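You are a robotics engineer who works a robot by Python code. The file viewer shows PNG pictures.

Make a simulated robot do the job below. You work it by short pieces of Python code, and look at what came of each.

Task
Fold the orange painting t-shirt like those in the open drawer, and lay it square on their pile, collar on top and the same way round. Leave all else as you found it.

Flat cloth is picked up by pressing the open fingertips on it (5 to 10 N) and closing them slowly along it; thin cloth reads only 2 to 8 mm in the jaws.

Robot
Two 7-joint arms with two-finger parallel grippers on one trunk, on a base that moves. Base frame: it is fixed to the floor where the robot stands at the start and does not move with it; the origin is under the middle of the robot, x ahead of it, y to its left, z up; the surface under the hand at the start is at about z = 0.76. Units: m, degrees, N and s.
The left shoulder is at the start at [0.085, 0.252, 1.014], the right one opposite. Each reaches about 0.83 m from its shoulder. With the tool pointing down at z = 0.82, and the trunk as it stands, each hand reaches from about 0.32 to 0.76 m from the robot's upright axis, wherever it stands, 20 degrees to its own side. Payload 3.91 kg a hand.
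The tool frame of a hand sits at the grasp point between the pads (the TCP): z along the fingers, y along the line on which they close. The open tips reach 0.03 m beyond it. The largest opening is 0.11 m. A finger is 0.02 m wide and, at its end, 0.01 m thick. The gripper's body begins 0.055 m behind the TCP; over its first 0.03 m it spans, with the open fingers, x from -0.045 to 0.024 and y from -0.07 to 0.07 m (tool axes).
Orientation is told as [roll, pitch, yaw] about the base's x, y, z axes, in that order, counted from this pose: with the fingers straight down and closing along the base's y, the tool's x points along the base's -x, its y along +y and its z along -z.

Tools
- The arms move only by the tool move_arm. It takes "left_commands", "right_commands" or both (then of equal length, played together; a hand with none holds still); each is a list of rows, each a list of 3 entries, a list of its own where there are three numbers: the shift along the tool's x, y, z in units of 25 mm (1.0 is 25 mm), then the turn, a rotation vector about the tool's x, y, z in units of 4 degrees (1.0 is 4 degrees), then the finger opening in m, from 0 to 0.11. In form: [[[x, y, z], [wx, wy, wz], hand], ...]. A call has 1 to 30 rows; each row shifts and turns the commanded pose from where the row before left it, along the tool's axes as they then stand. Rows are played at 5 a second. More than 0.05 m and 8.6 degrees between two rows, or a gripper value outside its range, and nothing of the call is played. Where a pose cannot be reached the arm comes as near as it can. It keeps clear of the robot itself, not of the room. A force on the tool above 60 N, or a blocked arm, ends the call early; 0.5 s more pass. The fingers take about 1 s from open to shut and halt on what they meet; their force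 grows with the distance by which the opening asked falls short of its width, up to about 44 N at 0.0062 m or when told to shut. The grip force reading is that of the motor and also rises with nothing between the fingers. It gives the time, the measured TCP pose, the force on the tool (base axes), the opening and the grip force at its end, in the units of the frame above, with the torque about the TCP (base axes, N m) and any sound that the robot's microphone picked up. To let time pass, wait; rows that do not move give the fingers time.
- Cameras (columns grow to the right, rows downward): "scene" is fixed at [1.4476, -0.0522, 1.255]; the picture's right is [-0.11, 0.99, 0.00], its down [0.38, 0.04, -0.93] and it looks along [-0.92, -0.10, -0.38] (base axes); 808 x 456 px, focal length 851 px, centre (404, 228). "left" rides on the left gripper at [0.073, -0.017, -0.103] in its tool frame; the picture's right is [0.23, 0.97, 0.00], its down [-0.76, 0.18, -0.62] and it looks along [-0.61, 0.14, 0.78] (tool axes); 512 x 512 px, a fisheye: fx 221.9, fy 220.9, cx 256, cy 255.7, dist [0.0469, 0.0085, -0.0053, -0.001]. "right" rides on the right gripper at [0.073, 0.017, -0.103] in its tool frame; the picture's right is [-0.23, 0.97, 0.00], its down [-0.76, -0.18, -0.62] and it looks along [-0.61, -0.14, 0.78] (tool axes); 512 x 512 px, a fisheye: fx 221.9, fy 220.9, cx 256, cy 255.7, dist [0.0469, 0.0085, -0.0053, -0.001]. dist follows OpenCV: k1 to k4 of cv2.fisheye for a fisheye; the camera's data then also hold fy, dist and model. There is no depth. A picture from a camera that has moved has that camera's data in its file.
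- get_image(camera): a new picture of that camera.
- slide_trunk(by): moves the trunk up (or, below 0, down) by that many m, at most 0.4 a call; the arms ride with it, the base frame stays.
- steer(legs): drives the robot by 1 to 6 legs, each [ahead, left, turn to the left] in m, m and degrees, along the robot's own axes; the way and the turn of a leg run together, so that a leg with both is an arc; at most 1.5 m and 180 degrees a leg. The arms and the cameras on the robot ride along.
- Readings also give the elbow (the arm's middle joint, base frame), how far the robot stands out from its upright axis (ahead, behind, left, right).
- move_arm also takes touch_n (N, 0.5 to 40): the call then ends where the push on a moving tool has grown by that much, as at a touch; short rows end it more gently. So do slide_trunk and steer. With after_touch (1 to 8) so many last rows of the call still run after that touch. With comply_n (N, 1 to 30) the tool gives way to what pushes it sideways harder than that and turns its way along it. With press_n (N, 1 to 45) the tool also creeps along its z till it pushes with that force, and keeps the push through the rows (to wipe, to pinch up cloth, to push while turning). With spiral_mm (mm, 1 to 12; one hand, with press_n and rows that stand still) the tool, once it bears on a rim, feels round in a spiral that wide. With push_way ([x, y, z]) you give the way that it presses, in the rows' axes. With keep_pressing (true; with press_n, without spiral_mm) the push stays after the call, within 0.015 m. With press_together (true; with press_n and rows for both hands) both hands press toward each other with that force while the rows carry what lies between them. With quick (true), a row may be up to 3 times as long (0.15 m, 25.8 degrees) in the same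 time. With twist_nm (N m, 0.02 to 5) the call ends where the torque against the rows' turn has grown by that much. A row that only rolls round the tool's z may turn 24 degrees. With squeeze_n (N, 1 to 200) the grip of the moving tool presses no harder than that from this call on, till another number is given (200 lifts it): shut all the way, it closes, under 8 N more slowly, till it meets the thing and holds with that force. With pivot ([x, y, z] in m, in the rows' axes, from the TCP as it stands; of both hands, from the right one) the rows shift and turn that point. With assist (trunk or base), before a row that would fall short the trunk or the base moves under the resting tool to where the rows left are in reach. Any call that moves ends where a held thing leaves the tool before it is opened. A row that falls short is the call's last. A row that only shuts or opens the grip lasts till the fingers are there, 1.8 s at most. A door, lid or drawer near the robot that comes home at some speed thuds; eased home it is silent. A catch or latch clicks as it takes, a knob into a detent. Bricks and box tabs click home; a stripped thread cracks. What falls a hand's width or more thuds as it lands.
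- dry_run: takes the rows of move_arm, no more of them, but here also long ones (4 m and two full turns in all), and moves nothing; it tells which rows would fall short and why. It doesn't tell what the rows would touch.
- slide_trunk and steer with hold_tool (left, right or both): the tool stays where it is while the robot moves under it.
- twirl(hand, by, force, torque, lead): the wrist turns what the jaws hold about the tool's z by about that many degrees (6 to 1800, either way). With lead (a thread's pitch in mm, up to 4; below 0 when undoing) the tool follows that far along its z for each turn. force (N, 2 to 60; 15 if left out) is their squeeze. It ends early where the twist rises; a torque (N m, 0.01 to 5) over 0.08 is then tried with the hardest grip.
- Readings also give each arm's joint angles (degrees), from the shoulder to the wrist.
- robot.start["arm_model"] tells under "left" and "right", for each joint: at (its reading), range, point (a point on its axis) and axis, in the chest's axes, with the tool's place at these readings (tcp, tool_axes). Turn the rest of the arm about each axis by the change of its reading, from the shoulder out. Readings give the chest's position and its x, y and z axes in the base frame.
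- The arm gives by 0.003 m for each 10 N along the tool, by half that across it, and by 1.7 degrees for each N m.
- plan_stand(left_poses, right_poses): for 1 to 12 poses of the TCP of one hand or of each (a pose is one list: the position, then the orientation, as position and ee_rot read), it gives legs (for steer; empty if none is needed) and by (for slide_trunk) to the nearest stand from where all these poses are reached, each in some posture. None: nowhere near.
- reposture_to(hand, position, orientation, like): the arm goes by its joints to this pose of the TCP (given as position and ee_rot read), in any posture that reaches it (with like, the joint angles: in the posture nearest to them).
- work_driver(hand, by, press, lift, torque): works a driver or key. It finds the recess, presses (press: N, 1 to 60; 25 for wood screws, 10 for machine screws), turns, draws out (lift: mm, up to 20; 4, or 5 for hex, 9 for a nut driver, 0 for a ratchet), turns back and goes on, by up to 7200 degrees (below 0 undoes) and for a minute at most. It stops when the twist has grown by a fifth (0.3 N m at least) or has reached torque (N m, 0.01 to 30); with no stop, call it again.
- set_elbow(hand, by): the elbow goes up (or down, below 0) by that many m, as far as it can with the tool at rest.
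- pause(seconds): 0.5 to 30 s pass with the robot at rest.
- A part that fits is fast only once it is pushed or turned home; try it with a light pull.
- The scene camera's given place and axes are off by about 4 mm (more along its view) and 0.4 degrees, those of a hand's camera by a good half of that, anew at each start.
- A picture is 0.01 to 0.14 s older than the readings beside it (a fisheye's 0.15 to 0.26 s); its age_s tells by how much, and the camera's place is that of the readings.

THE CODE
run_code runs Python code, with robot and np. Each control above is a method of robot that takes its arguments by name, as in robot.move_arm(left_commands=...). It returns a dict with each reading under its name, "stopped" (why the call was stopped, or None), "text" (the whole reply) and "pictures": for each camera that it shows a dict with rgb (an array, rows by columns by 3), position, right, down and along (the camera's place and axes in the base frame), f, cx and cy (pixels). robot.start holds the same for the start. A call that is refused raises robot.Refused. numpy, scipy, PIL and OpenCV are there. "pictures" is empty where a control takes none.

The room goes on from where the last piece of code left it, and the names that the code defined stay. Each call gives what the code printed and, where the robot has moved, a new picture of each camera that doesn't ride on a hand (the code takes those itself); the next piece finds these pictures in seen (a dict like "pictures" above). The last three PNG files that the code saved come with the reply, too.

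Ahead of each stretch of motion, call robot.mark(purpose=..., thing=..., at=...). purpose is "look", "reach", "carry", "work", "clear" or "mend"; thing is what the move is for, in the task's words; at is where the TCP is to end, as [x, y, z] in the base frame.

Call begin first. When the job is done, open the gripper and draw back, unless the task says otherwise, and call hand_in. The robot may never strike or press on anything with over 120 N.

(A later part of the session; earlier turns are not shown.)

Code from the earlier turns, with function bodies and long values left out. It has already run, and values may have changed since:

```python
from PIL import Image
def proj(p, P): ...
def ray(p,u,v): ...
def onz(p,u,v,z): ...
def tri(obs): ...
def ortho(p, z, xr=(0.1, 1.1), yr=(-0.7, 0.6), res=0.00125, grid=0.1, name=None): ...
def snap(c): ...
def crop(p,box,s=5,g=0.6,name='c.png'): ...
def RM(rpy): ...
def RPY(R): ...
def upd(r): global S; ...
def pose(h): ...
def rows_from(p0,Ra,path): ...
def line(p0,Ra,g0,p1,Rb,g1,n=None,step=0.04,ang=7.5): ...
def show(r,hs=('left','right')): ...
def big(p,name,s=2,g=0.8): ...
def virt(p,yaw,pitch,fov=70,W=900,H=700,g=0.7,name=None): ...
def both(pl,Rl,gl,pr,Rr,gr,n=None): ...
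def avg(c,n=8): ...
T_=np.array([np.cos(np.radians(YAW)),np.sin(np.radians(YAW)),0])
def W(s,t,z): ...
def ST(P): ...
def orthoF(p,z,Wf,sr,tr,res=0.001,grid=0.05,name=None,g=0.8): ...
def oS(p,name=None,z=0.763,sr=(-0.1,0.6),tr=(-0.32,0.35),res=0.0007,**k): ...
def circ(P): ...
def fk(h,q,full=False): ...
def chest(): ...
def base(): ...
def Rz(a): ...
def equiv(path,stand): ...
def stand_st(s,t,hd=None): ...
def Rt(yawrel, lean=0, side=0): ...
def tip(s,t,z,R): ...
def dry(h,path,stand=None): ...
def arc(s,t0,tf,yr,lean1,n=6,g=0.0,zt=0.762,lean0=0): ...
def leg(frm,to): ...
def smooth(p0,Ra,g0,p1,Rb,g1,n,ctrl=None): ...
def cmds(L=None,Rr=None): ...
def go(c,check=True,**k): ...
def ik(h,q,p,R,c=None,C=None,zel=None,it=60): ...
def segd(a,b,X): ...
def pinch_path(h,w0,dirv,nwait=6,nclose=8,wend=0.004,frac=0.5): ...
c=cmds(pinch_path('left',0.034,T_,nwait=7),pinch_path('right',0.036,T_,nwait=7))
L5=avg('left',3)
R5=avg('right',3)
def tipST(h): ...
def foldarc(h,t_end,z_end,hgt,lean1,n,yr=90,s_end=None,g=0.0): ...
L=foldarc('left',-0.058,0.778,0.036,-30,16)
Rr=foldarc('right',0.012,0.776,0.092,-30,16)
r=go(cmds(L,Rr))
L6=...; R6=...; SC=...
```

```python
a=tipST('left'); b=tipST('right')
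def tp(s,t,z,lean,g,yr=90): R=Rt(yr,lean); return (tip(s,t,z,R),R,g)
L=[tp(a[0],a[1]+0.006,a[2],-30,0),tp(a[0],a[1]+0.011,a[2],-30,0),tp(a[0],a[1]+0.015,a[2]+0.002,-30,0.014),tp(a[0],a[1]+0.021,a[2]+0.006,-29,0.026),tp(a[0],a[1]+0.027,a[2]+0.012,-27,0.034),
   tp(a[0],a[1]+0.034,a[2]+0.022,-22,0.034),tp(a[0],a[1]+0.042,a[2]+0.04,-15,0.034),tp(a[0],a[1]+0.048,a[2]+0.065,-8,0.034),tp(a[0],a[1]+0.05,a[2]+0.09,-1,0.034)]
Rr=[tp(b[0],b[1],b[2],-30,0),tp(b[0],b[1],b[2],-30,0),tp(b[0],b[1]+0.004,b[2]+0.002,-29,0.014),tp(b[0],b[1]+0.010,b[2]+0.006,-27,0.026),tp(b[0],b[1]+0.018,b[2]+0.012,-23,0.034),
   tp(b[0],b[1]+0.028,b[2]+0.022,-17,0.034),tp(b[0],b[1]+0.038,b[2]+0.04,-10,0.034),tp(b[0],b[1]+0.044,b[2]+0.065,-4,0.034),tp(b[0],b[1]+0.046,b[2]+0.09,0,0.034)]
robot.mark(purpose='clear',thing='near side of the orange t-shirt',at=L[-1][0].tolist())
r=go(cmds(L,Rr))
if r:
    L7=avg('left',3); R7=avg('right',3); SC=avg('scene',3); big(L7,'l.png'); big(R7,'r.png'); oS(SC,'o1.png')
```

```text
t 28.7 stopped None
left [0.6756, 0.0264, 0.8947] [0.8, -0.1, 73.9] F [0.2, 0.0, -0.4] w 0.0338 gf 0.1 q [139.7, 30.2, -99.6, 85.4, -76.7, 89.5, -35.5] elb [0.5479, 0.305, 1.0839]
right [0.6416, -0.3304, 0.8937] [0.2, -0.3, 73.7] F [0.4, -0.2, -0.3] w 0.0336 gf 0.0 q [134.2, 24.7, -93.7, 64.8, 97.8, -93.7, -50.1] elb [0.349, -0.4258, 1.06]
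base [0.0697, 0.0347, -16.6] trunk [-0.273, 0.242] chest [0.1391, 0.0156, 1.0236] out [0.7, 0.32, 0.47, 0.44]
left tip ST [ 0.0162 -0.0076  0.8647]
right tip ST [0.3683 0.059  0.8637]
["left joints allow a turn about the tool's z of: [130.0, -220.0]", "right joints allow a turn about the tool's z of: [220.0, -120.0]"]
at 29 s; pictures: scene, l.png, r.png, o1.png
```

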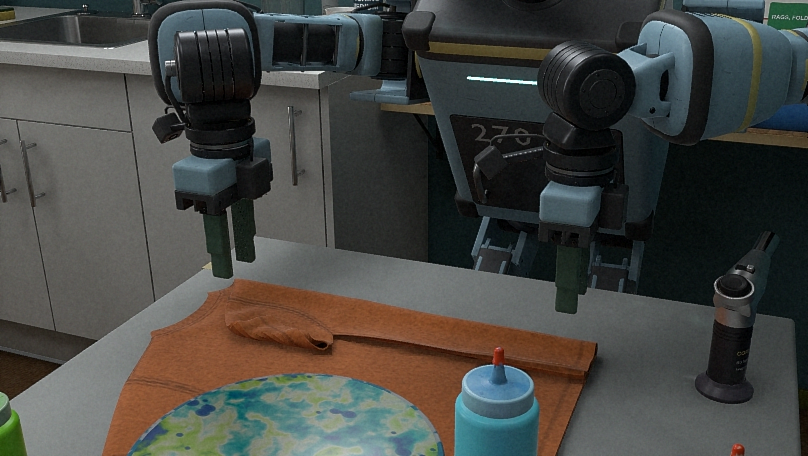

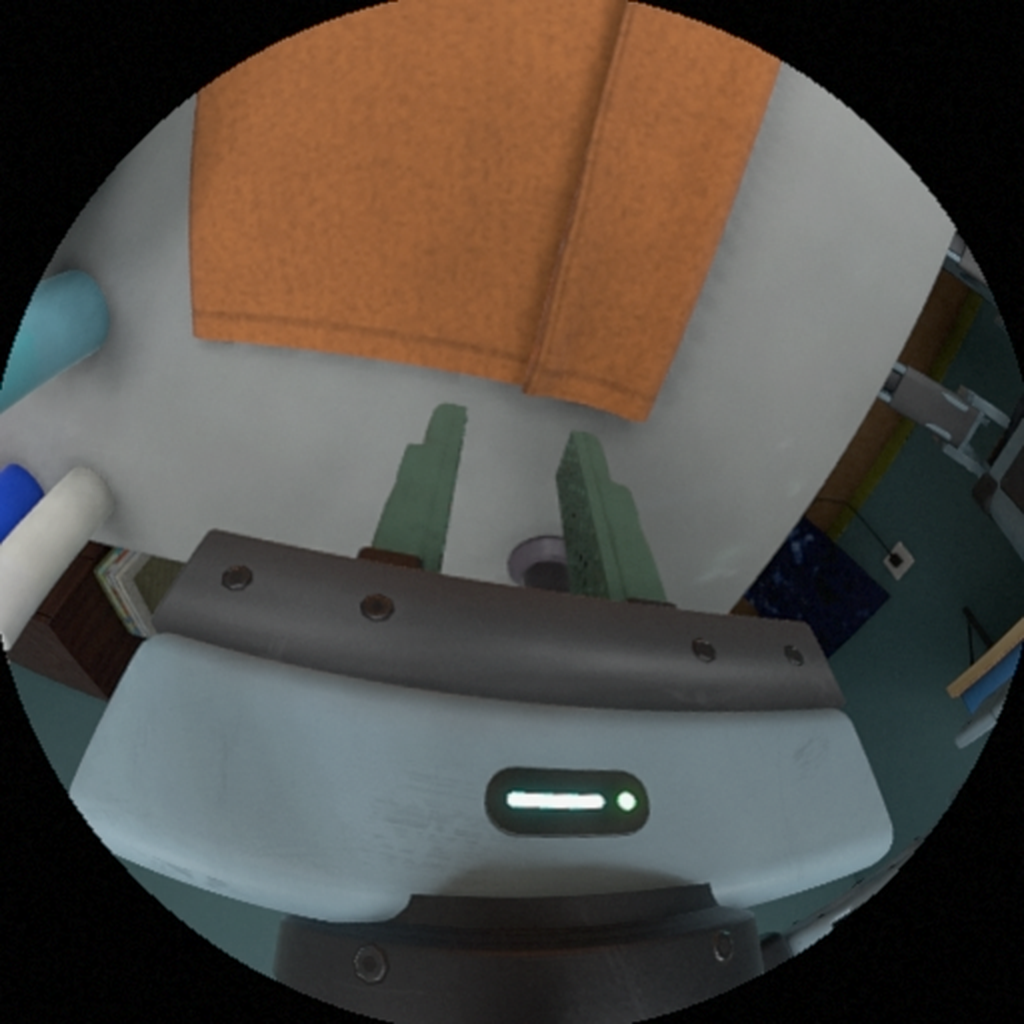

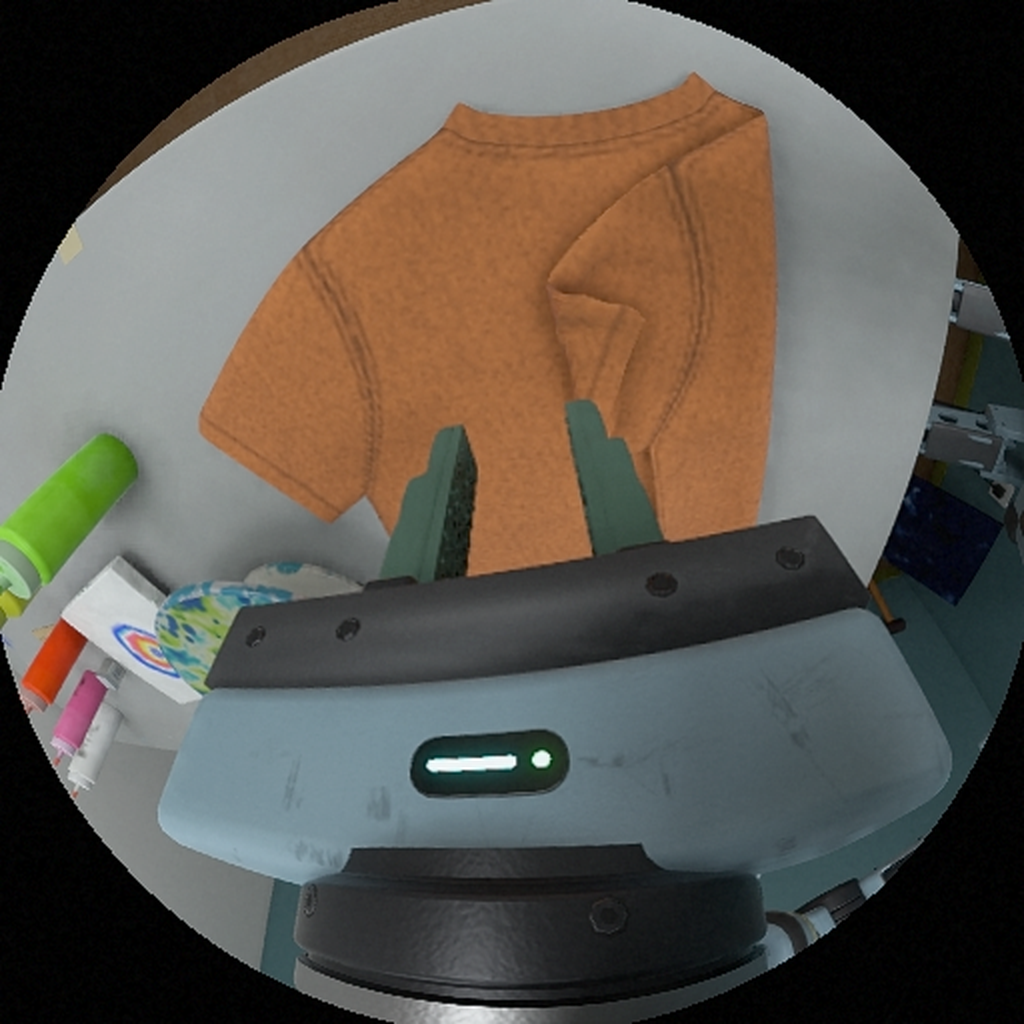

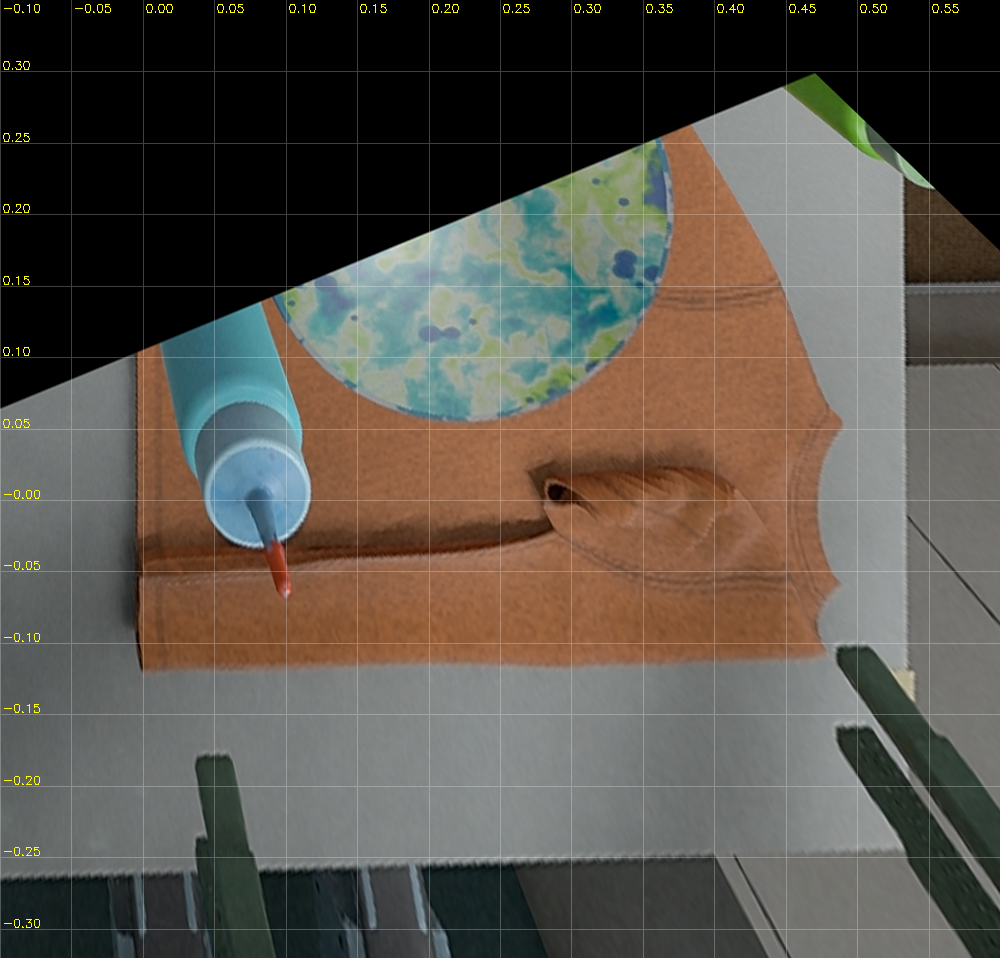

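```python
crop(SC,(200,265,400,375),6,0.7,'c1.png'); crop(SC,(440,310,620,410),6,0.7,'c2.png')
im=np.hstack([oS(L7,z=0.765,sr=(-0.04,0.22),tr=(-0.14,0.32),res=0.0005,grid=0.02),oS(R7,z=0.762,sr=(0.22,0.54),tr=(-0.14,0.32),res=0.0005,grid=0.02)]); Image.fromarray(im).save('o1.png')
```

```text
at 29 s; pictures: c1.png, c2.png, o1.png
```

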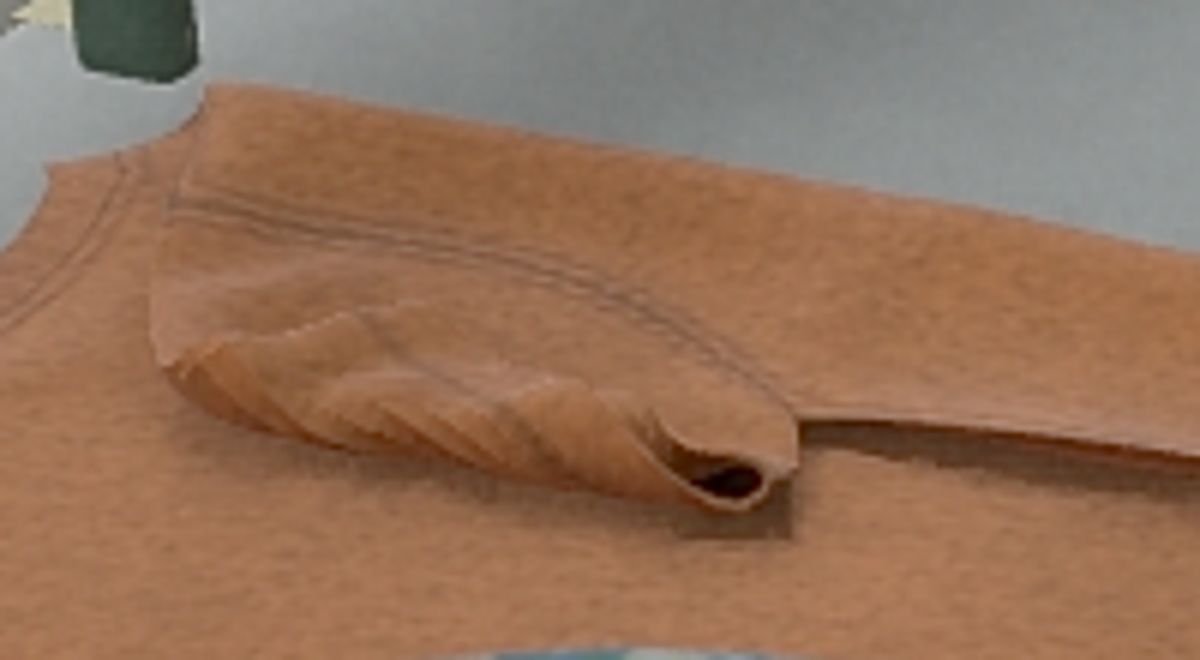

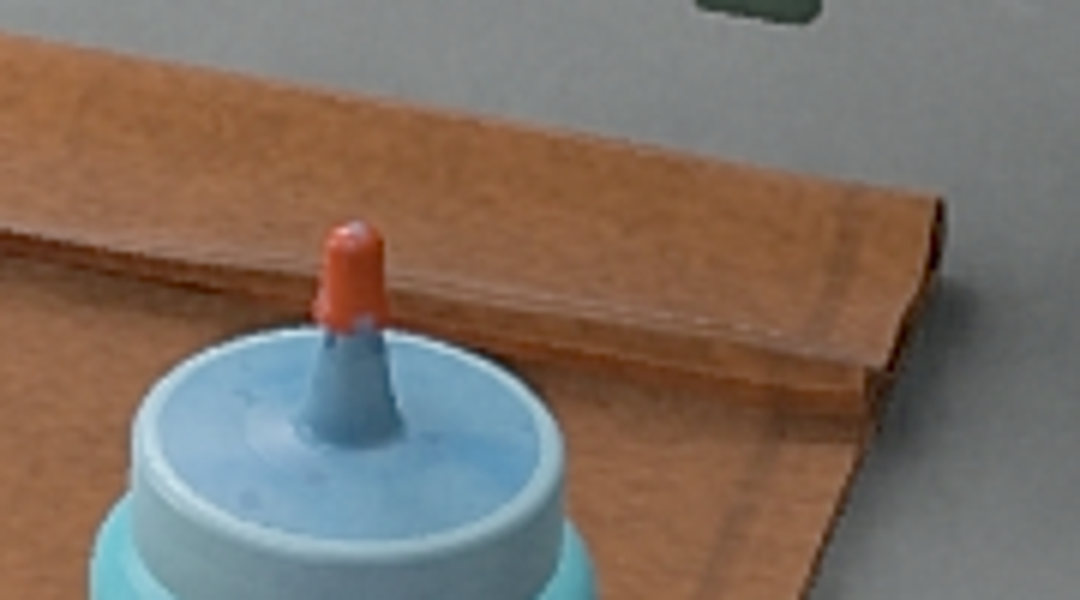

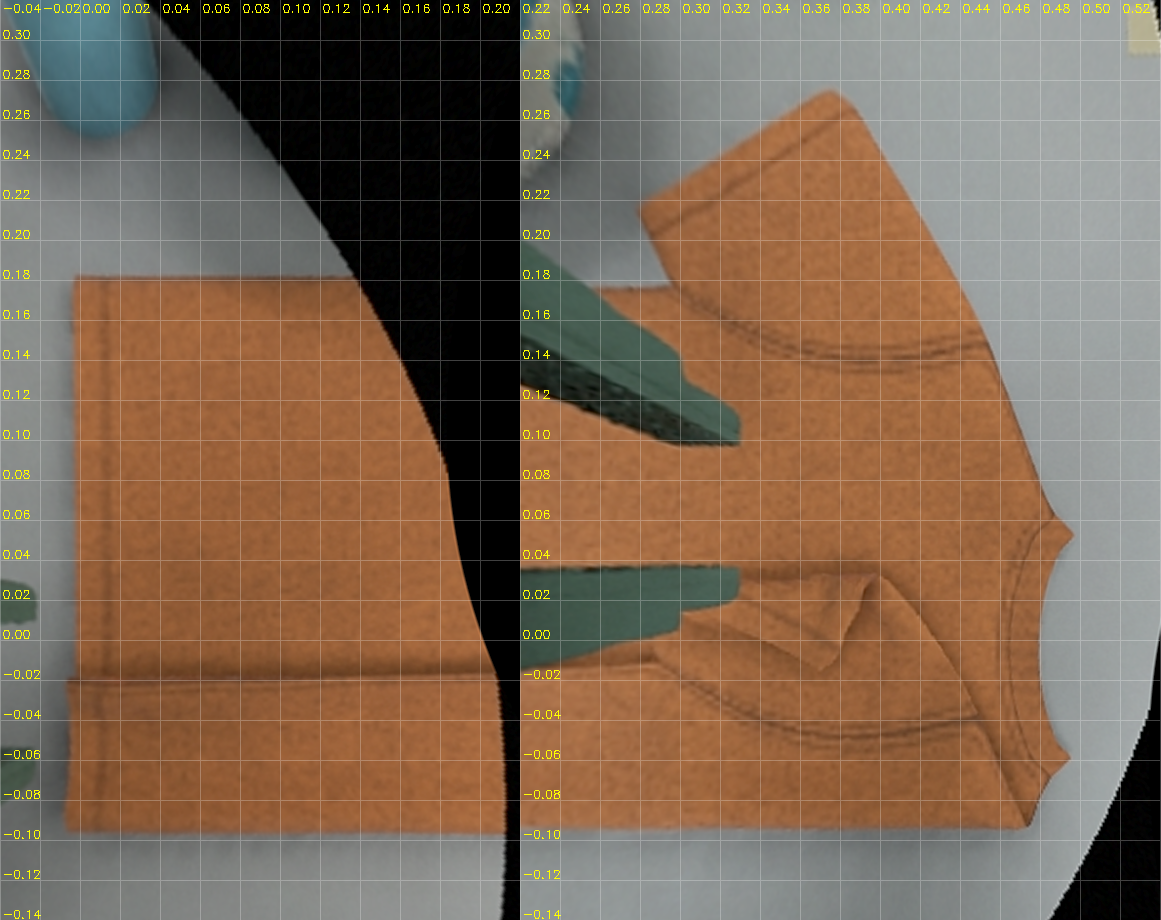

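```python
s_=0.364
Rr=[tp(0.367,0.03,0.85,2,0.022),tp(0.366,0.0,0.828,5,0.012),tp(s_,-0.022,0.802,8,0.0),tp(s_,-0.036,0.782,10,0.0),tp(s_,-0.037,0.772,10,0.0),tp(s_,-0.030,0.7695,10,0.0)]
Rr+=[tp(s_+0.006*k/8,-0.030+0.0125*k,0.7695,10,0.0) for k in range(1,9)]
Rr+=[tp(0.371,0.082,0.776,9,0.0),tp(0.372,0.092,0.795,6,0.012),tp(0.373,0.098,0.822,3,0.024),tp(0.374,0.10,0.85,0,0.034)]
robot.mark(purpose='work',thing='smooth the near sleeve of the orange t-shirt flat',at=Rr[-1][0].tolist())
r=go(cmds(None,Rr))
if r:
    R8=avg('right',3); SC=avg('scene',3); big(R8,'r.png'); crop(SC,(180,265,400,385),6,0.7,'c1.png'); oS(R8,'o1.png',z=0.762,sr=(0.22,0.54),tr=(-0.14,0.32),res=0.0005,grid=0.02)
```

```text
t 32.8 stopped None
left [0.6759, 0.0261, 0.8945] [1.0, -0.1, 73.9] F [0.2, -0.2, -0.2] w 0.0338 gf 0.0 q [139.5, 30.1, -99.6, 85.2, -76.6, 89.6, -35.7] elb [0.549, 0.304, 1.0839]
right [0.6788, -0.3462, 0.8791] [-0.1, 0.0, 73.8] F [-0.1, -0.1, 0.0] w 0.0342 gf 0.1 q [131.7, 17.3, -93.5, 47.7, 95.6, -93.1, -59.9] elb [0.374, -0.3901, 1.0489]
base [0.0698, 0.0346, -16.6] trunk [-0.273, 0.242] chest [0.1388, 0.0156, 1.0244] out [0.74, 0.32, 0.47, 0.39]
left tip ST [ 0.0164 -0.0073  0.8645]
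right tip ST [0.3733 0.0993 0.8491]
["right joints allow a turn about the tool's z of: [230.0, -110.0]"]
at 33 s; pictures: scene, r.png, c1.png, o1.png
```

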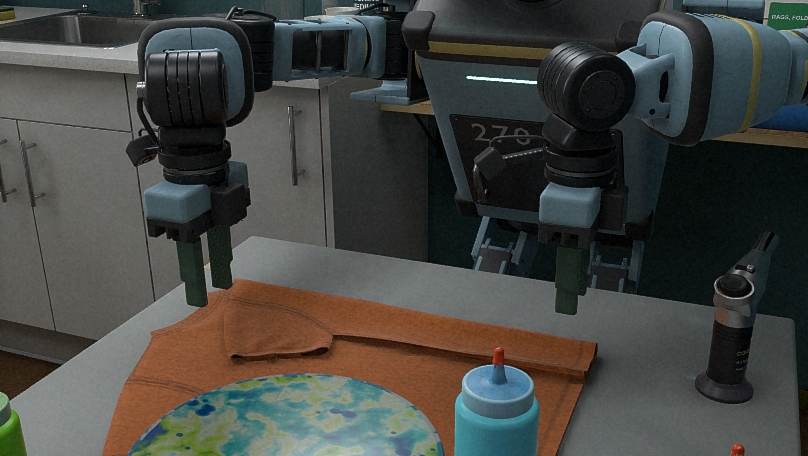

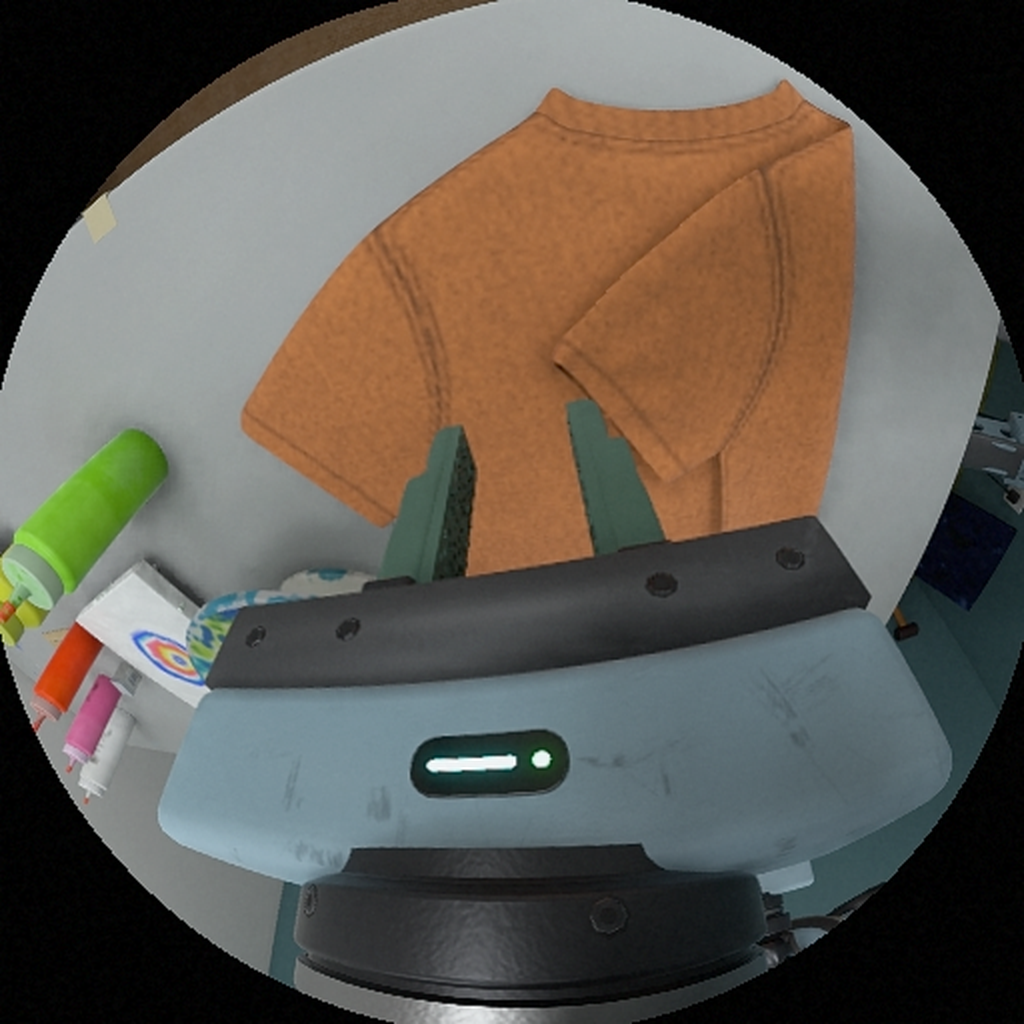

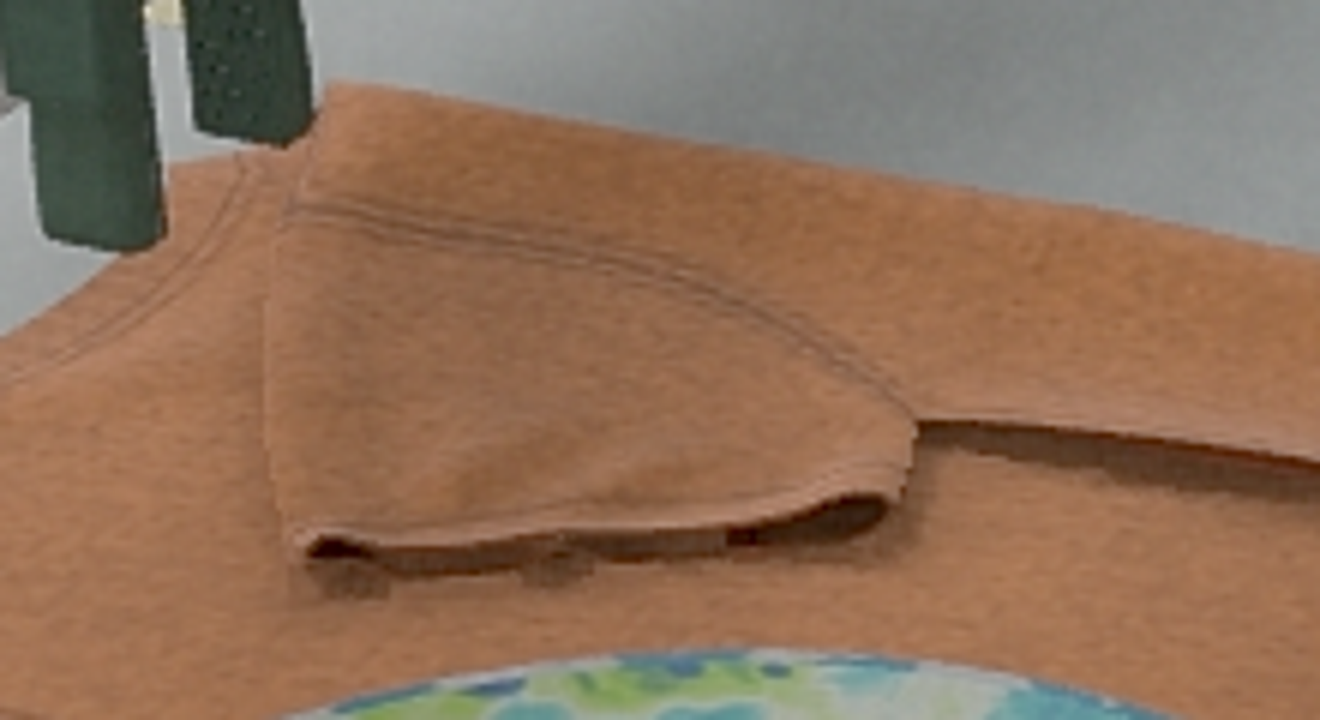

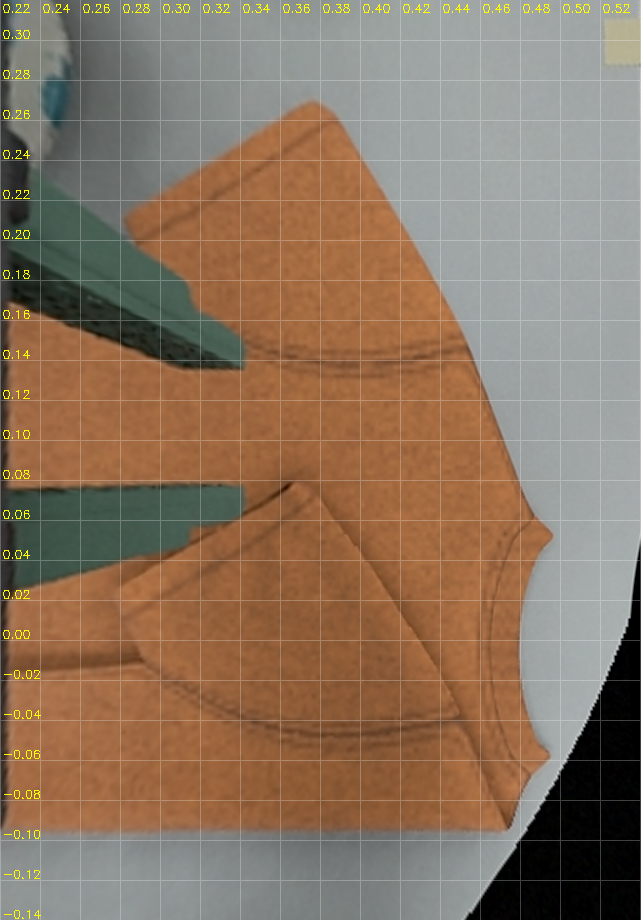

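```python
def dry2(L,Rr,stand=None):
    d=robot.dry_run(left_commands=rows_from(*pose('left'),equiv(L,stand)),right_commands=rows_from(*pose('right'),equiv(Rr,stand))); return d['text']
def tq(s,t,z,yr,lean=0,side=0,g=0.03): R=Rt(yr,lean,side); return (tip(s,t,z,R),R,g)
for st in ((0.16,-0.45),(0.14,-0.44),(0.16,-0.43)):
    L=[tq(0.016,0.157,0.80,90),tq(0.016,0.157,0.763,90)]+arc(0.016,0.141,0.097,90,35,n=4)
    Rr=[tq(0.375,0.24,0.80,90),tq(0.375,0.24,0.76,90)]+arc(0.375,0.225,0.097,90,35,n=4)
    L+=[tq(0.016,0.0,0.86,110,15),tq(0.02,-0.07,0.82,180,15),tq(0.02,-0.07,0.765,180,15),tq(0.13,-0.07,0.94,180,15,-8)]
    Rr+=[tq(0.33,-0.02,0.86,110,10),tq(0.02,0.07,0.82,180,-5),tq(0.02,0.07,0.765,180,-5),tq(0.13,0.07,0.94,180,-5,-8)]
    print(st,dry2(L,Rr,stand_st(*st)))
```

```text
(0.16, -0.45) right hand would fall short: row 7, 8, 9 (row 7: joint 4 at its end (1 is at the shoulder); short by 0.063 m and 6.0 degrees; another posture of the arm reaches the last pose; with assist the robot looks for a place from which the rows are in reach)
(0.14, -0.44) right hand would fall short: row 7, 8 (row 7: joint 4 at its end (1 is at the shoulder); short by 0.077 m and 7.0 degrees; another posture of the arm reaches the last pose; with assist the robot looks for a place from which the rows are in reach)
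(0.16, -0.43) left hand would fall short: row 9, 10 (row 9: joint 4 at its end (1 is at the shoulder); short by 0.014 m and 11.0 degrees; the last pose is in reach with the trunk moved by 0.05 m; with assist the robot looks for a place from which the rows are in reach)
right hand would fall short: row 7, 8 (row 7: joint 4 at its end (1 is at the shoulder); short by 0.087 m and 8.0 degrees; another posture of the arm reaches the last pose; with assist the robot looks for a place from which the rows are in reach)
at 33 s; pictures: scene
```

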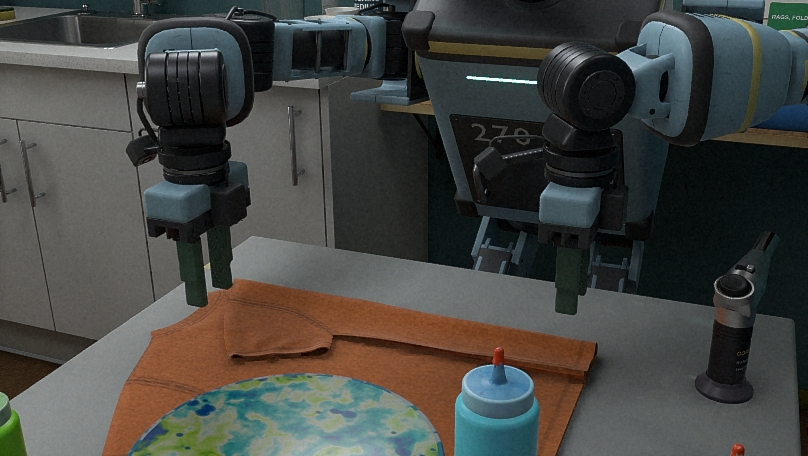

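```python
for st in ((0.16,-0.47),(0.14,-0.465),(0.16,-0.48)):
  for ln in (18,25):
    L=[tq(0.016,0.157,0.80,90),tq(0.016,0.157,0.763,90)]+arc(0.016,0.141,0.097,90,35,n=4)
    Rr=[tq(0.375,0.24,0.80,90),tq(0.375,0.24,0.76,90)]+arc(0.375,0.222,0.097,90,ln,n=4)
    L+=[tq(0.016,0.0,0.86,110,15),tq(0.02,-0.07,0.82,180,15),tq(0.02,-0.07,0.765,180,15),tq(0.13,-0.07,0.94,180,15,-8)]
    Rr+=[tq(0.37,-0.06,0.80,90,5),tq(0.02,0.07,0.82,180,-5),tq(0.02,0.07,0.765,180,-5),tq(0.13,0.07,0.94,180,-5,-8)]
    print(st,ln,dry2(L,Rr,stand_st(*st))[:330])
```

```text
(0.16, -0.47) 18 right hand would fall short: row 9, 10 (row 9: the arm would meet the robot's body; short by 0.016 m and 4.0 degrees; another posture of the arm reaches the last pose; with assist the robot looks for a place from which the rows are in reach)
(0.16, -0.47) 25 right hand would fall short: row 9, 10 (row 9: the arm would meet the robot's body; short by 0.016 m and 4.0 degrees; another posture of the arm reaches the last pose; with assist the robot looks for a place from which the rows are in reach)
(0.14, -0.465) 18 every row is in reach
(0.14, -0.465) 25 every row is in reach
(0.16, -0.48) 18 right hand would fall short: row 9, 10 (row 9: the arm would meet the robot's body; short by 0.02 m and 5.0 degrees; another posture of the arm reaches the last pose; with assist the robot looks for a place from which the rows are in reach)
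(0.16, -0.48) 25 right hand would fall short: row 9, 10 (row 9: the arm would meet the robot's body; short by 0.02 m and 5.0 degrees; another posture of the arm reaches the last pose; with assist the robot looks for a place from which the rows are in reach)
at 33 s; pictures: scene
```

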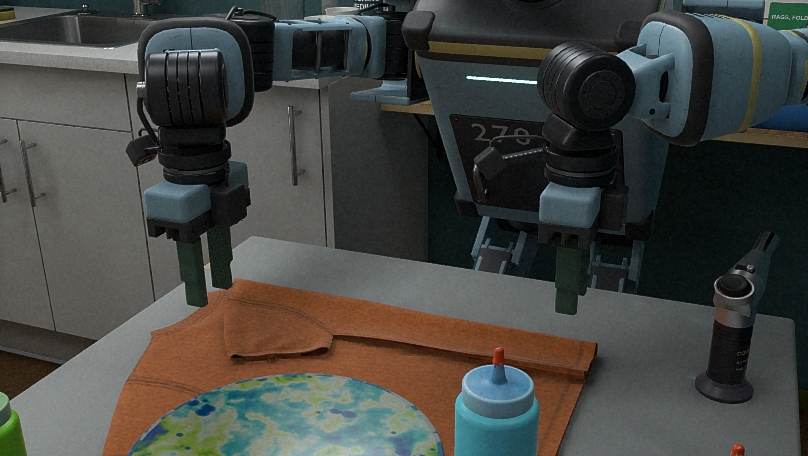

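```python
st=stand_st(0.137,-0.465); lg=leg(base(),st); print(st,lg)
robot.mark(purpose='reach',thing='far hem corner and far sleeve of the orange t-shirt',at=W(0.016,0.157,0.815).tolist())
r=upd(robot.steer(legs=[lg])); show(r); print(tipST('left'),tipST('right'))
L=smooth(*pose('left'),0.034,W(0.016,0.155,0.815),Rt(90),0.034,4,ctrl=W(0.016,0.15,0.87))
Rr=smooth(*pose('right'),0.034,W(0.374,0.24,0.815),Rt(90),0.034,4,ctrl=W(0.372,0.24,0.86))
if not r['stopped']:
    r=go(cmds(L,Rr))
if r:
    L9=avg('left',3); R9=avg('right',3); big(L9,'l.png'); big(R9,'r.png')
    im=np.hstack([oS(L9,z=0.764,sr=(-0.04,0.18),tr=(0.0,0.32),res=0.0004,grid=0.02),oS(R9,z=0.760,sr=(0.26,0.5),tr=(0.0,0.32),res=0.0004,grid=0.02)]); Image.fromarray(im).save('o1.png')
```

```text
(np.float64(0.20224558581429303), np.float64(0.03732456966601527), -16.1) [0.1263229092001217, 0.039898502029821946, 0.5]
t 34.5 stopped None
left [0.8061, 0.0332, 0.8948] [1.0, -0.1, 74.3] F [-0.1, 0.2, -0.1] w 0.0338 gf 0.1 q [139.5, 30.1, -99.6, 85.2, -76.6, 89.6, -35.7] elb [0.677, 0.3109, 1.084]
right [0.8117, -0.3394, 0.8794] [-0.2, 0.1, 74.2] F [-0.3, -0.1, -0.1] w 0.0342 gf 0.1 q [131.7, 17.4, -93.5, 47.9, 95.6, -93.1, -59.8] elb [0.5068, -0.3859, 1.049]
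base [0.2017, 0.0377, -16.3] trunk [-0.273, 0.242] chest [0.2689, 0.0191, 1.0245] out [0.74, 0.32, 0.47, 0.39]
[-0.02654357  0.11579061  0.86480461] [0.32999028 0.22512733 0.84940023]
t 35.9 stopped None
left [0.8321, -0.0183, 0.8145] [0.2, -0.1, 73.8] F [-0.2, 0.4, -0.1] w 0.0338 gf 0.1 q [130.8, 20.3, -101.5, 72.6, -81.9, 82.8, -38.8] elb [0.6881, 0.2521, 1.0389]
right [0.814, -0.3862, 0.8147] [-0.1, 0.1, 73.7] F [0.2, 0.3, -0.4] w 0.0342 gf 0.2 q [125.3, 18.7, -93.1, 41.7, 92.3, -88.2, -66.9] elb [0.5059, -0.3931, 1.013]
base [0.202, 0.0377, -16.3] trunk [-0.273, 0.242] chest [0.2692, 0.0192, 1.0245] out [0.76, 0.32, 0.41, 0.4]
left tip ST [0.0157 0.1555 0.7845]
right tip ST [0.3743 0.2403 0.7847]
["left joints allow a turn about the tool's z of: [130.0, -210.0]", "right joints allow a turn about the tool's z of: [240.0, -100.0]"]
at 36 s; pictures: scene, l.png, r.png, o1.png
```

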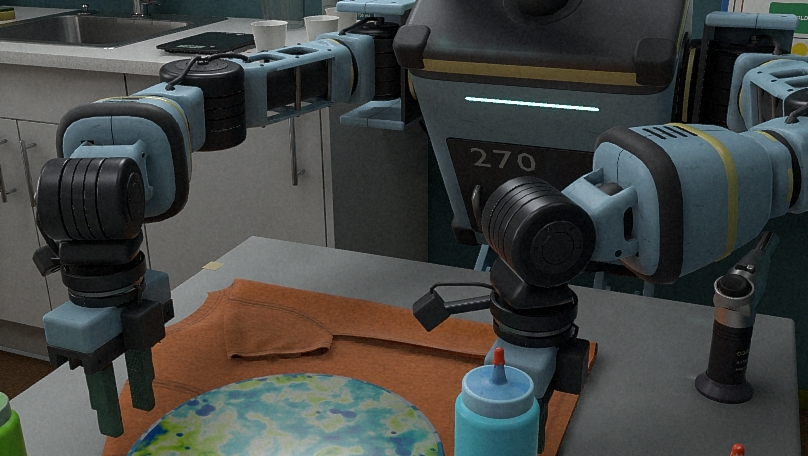

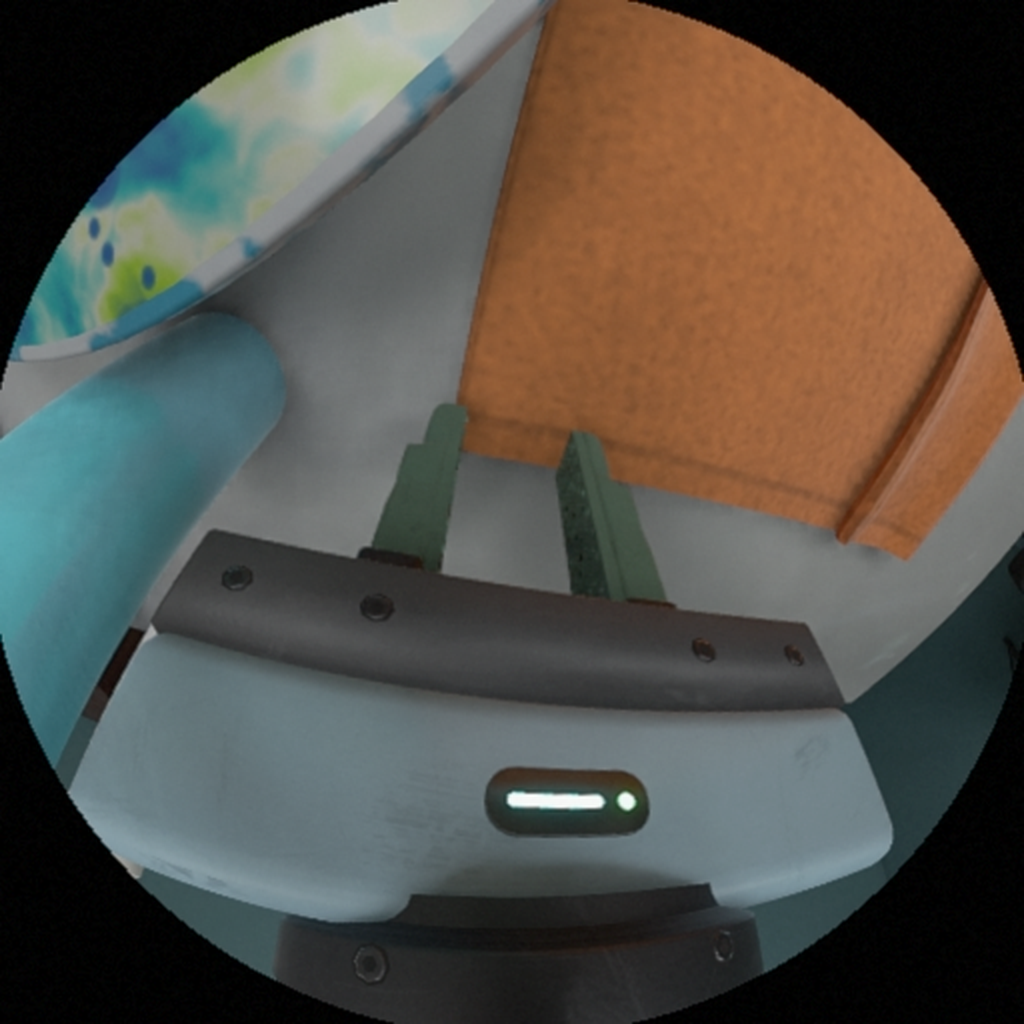

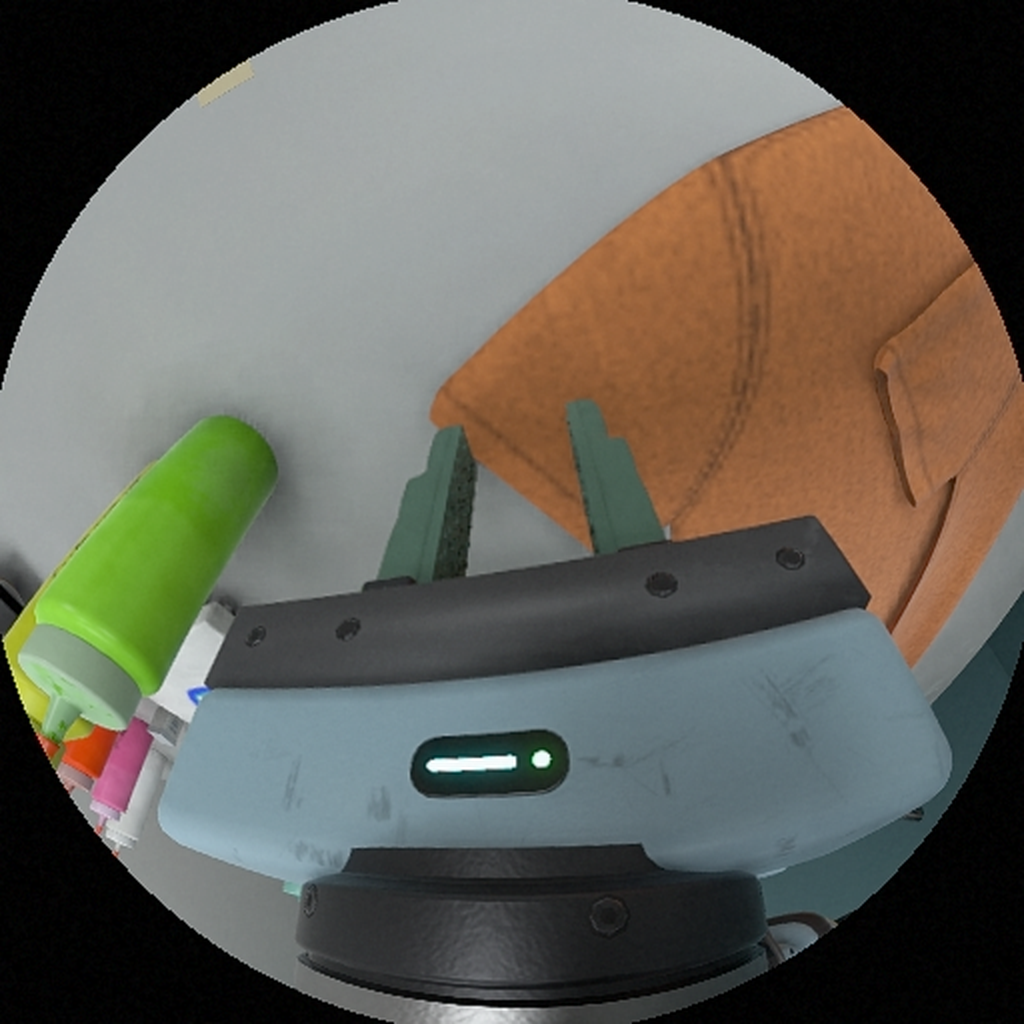

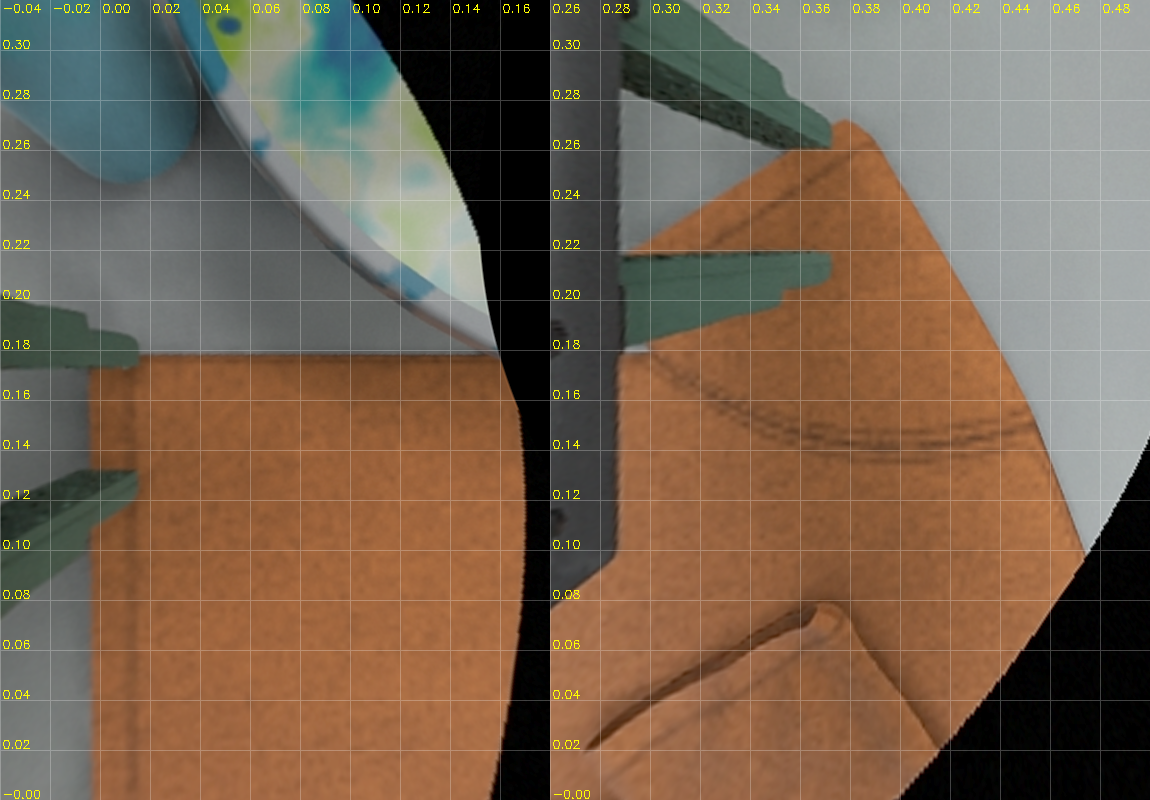

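```python
L=line(*pose('left'),0.034,W(0.015,0.153,0.798),Rt(90),0.034,1)
Rr=line(*pose('right'),0.034,W(0.377,0.242,0.796),Rt(90),0.034,1)
robot.mark(purpose='work',thing='pinch the far side of the orange t-shirt',at=W(0.015,0.138,0.793).tolist())
r=go(cmds(L,Rr))
c=cmds(pinch_path('left',0.034,-T_,nwait=5,nclose=7),pinch_path('right',0.034,-T_,nwait=5,nclose=7))
r=go(c,check=False,press_n=7)
L5=avg('left',3); R5=avg('right',3)
crop(L5,(130,110,380,310),4,0.8,'l.png'); crop(R5,(130,110,380,310),4,0.8,'r.png')
```

```text
t 36.6 stopped None
left [0.8292, -0.0174, 0.7982] [0.1, -0.1, 73.8] F [0.2, -0.3, -0.3] w 0.0338 gf 0.0 q [129.4, 20.6, -102.0, 73.6, -83.0, 81.3, -38.1] elb [0.6891, 0.2531, 1.032]
right [0.8147, -0.3883, 0.7968] [0.0, 0.1, 73.8] F [0.0, 0.1, 0.1] w 0.0342 gf 0.1 q [123.6, 18.2, -93.0, 40.3, 91.6, -86.7, -67.8] elb [0.5069, -0.3899, 1.003]
base [0.202, 0.0377, -16.3] trunk [-0.273, 0.242] chest [0.2692, 0.0192, 1.0245] out [0.76, 0.32, 0.42, 0.39]
left tip ST [0.0157 0.1525 0.7682]
right tip ST [0.3761 0.2415 0.7668]
["left joints allow a turn about the tool's z of: [130.0, -210.0]", "right joints allow a turn about the tool's z of: [240.0, -100.0]"]
t 44.5 stopped None
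left [0.8158, -0.0131, 0.7939] [-0.5, 0.1, 73.9] F [0.9, -0.5, 7.2] w 0.0047 gf 10.2 q [129.4, 22.6, -102.2, 78.5, -84.2, 80.2, -34.9] elb [0.6888, 0.265, 1.0309]
right [0.8015, -0.3843, 0.7867] [-0.1, -0.1, 74.1] F [1.0, 0.7, 5.3] w 0.0038 gf 12.7 q [122.4, 22.1, -92.2, 48.5, 90.3, -85.9, -63.8] elb [0.4951, -0.4101, 0.9969]
base [0.202, 0.0377, -16.3] trunk [-0.273, 0.242] chest [0.2688, 0.0195, 1.0245] out [0.75, 0.32, 0.43, 0.42]
left tip ST [0.0154 0.1387 0.7639]
right tip ST [0.3759 0.2277 0.7567]
['left_mean force: [1.34, -0.46, 6.73]', 'right_mean force: [1.29, -0.54, 7.2]', "left joints allow a turn about the tool's z of: [130.0, -210.0]", "right joints allow a turn about the tool's z of: [230.0, -100.0]"]
at 44 s; pictures: scene, l.png, r.png
```

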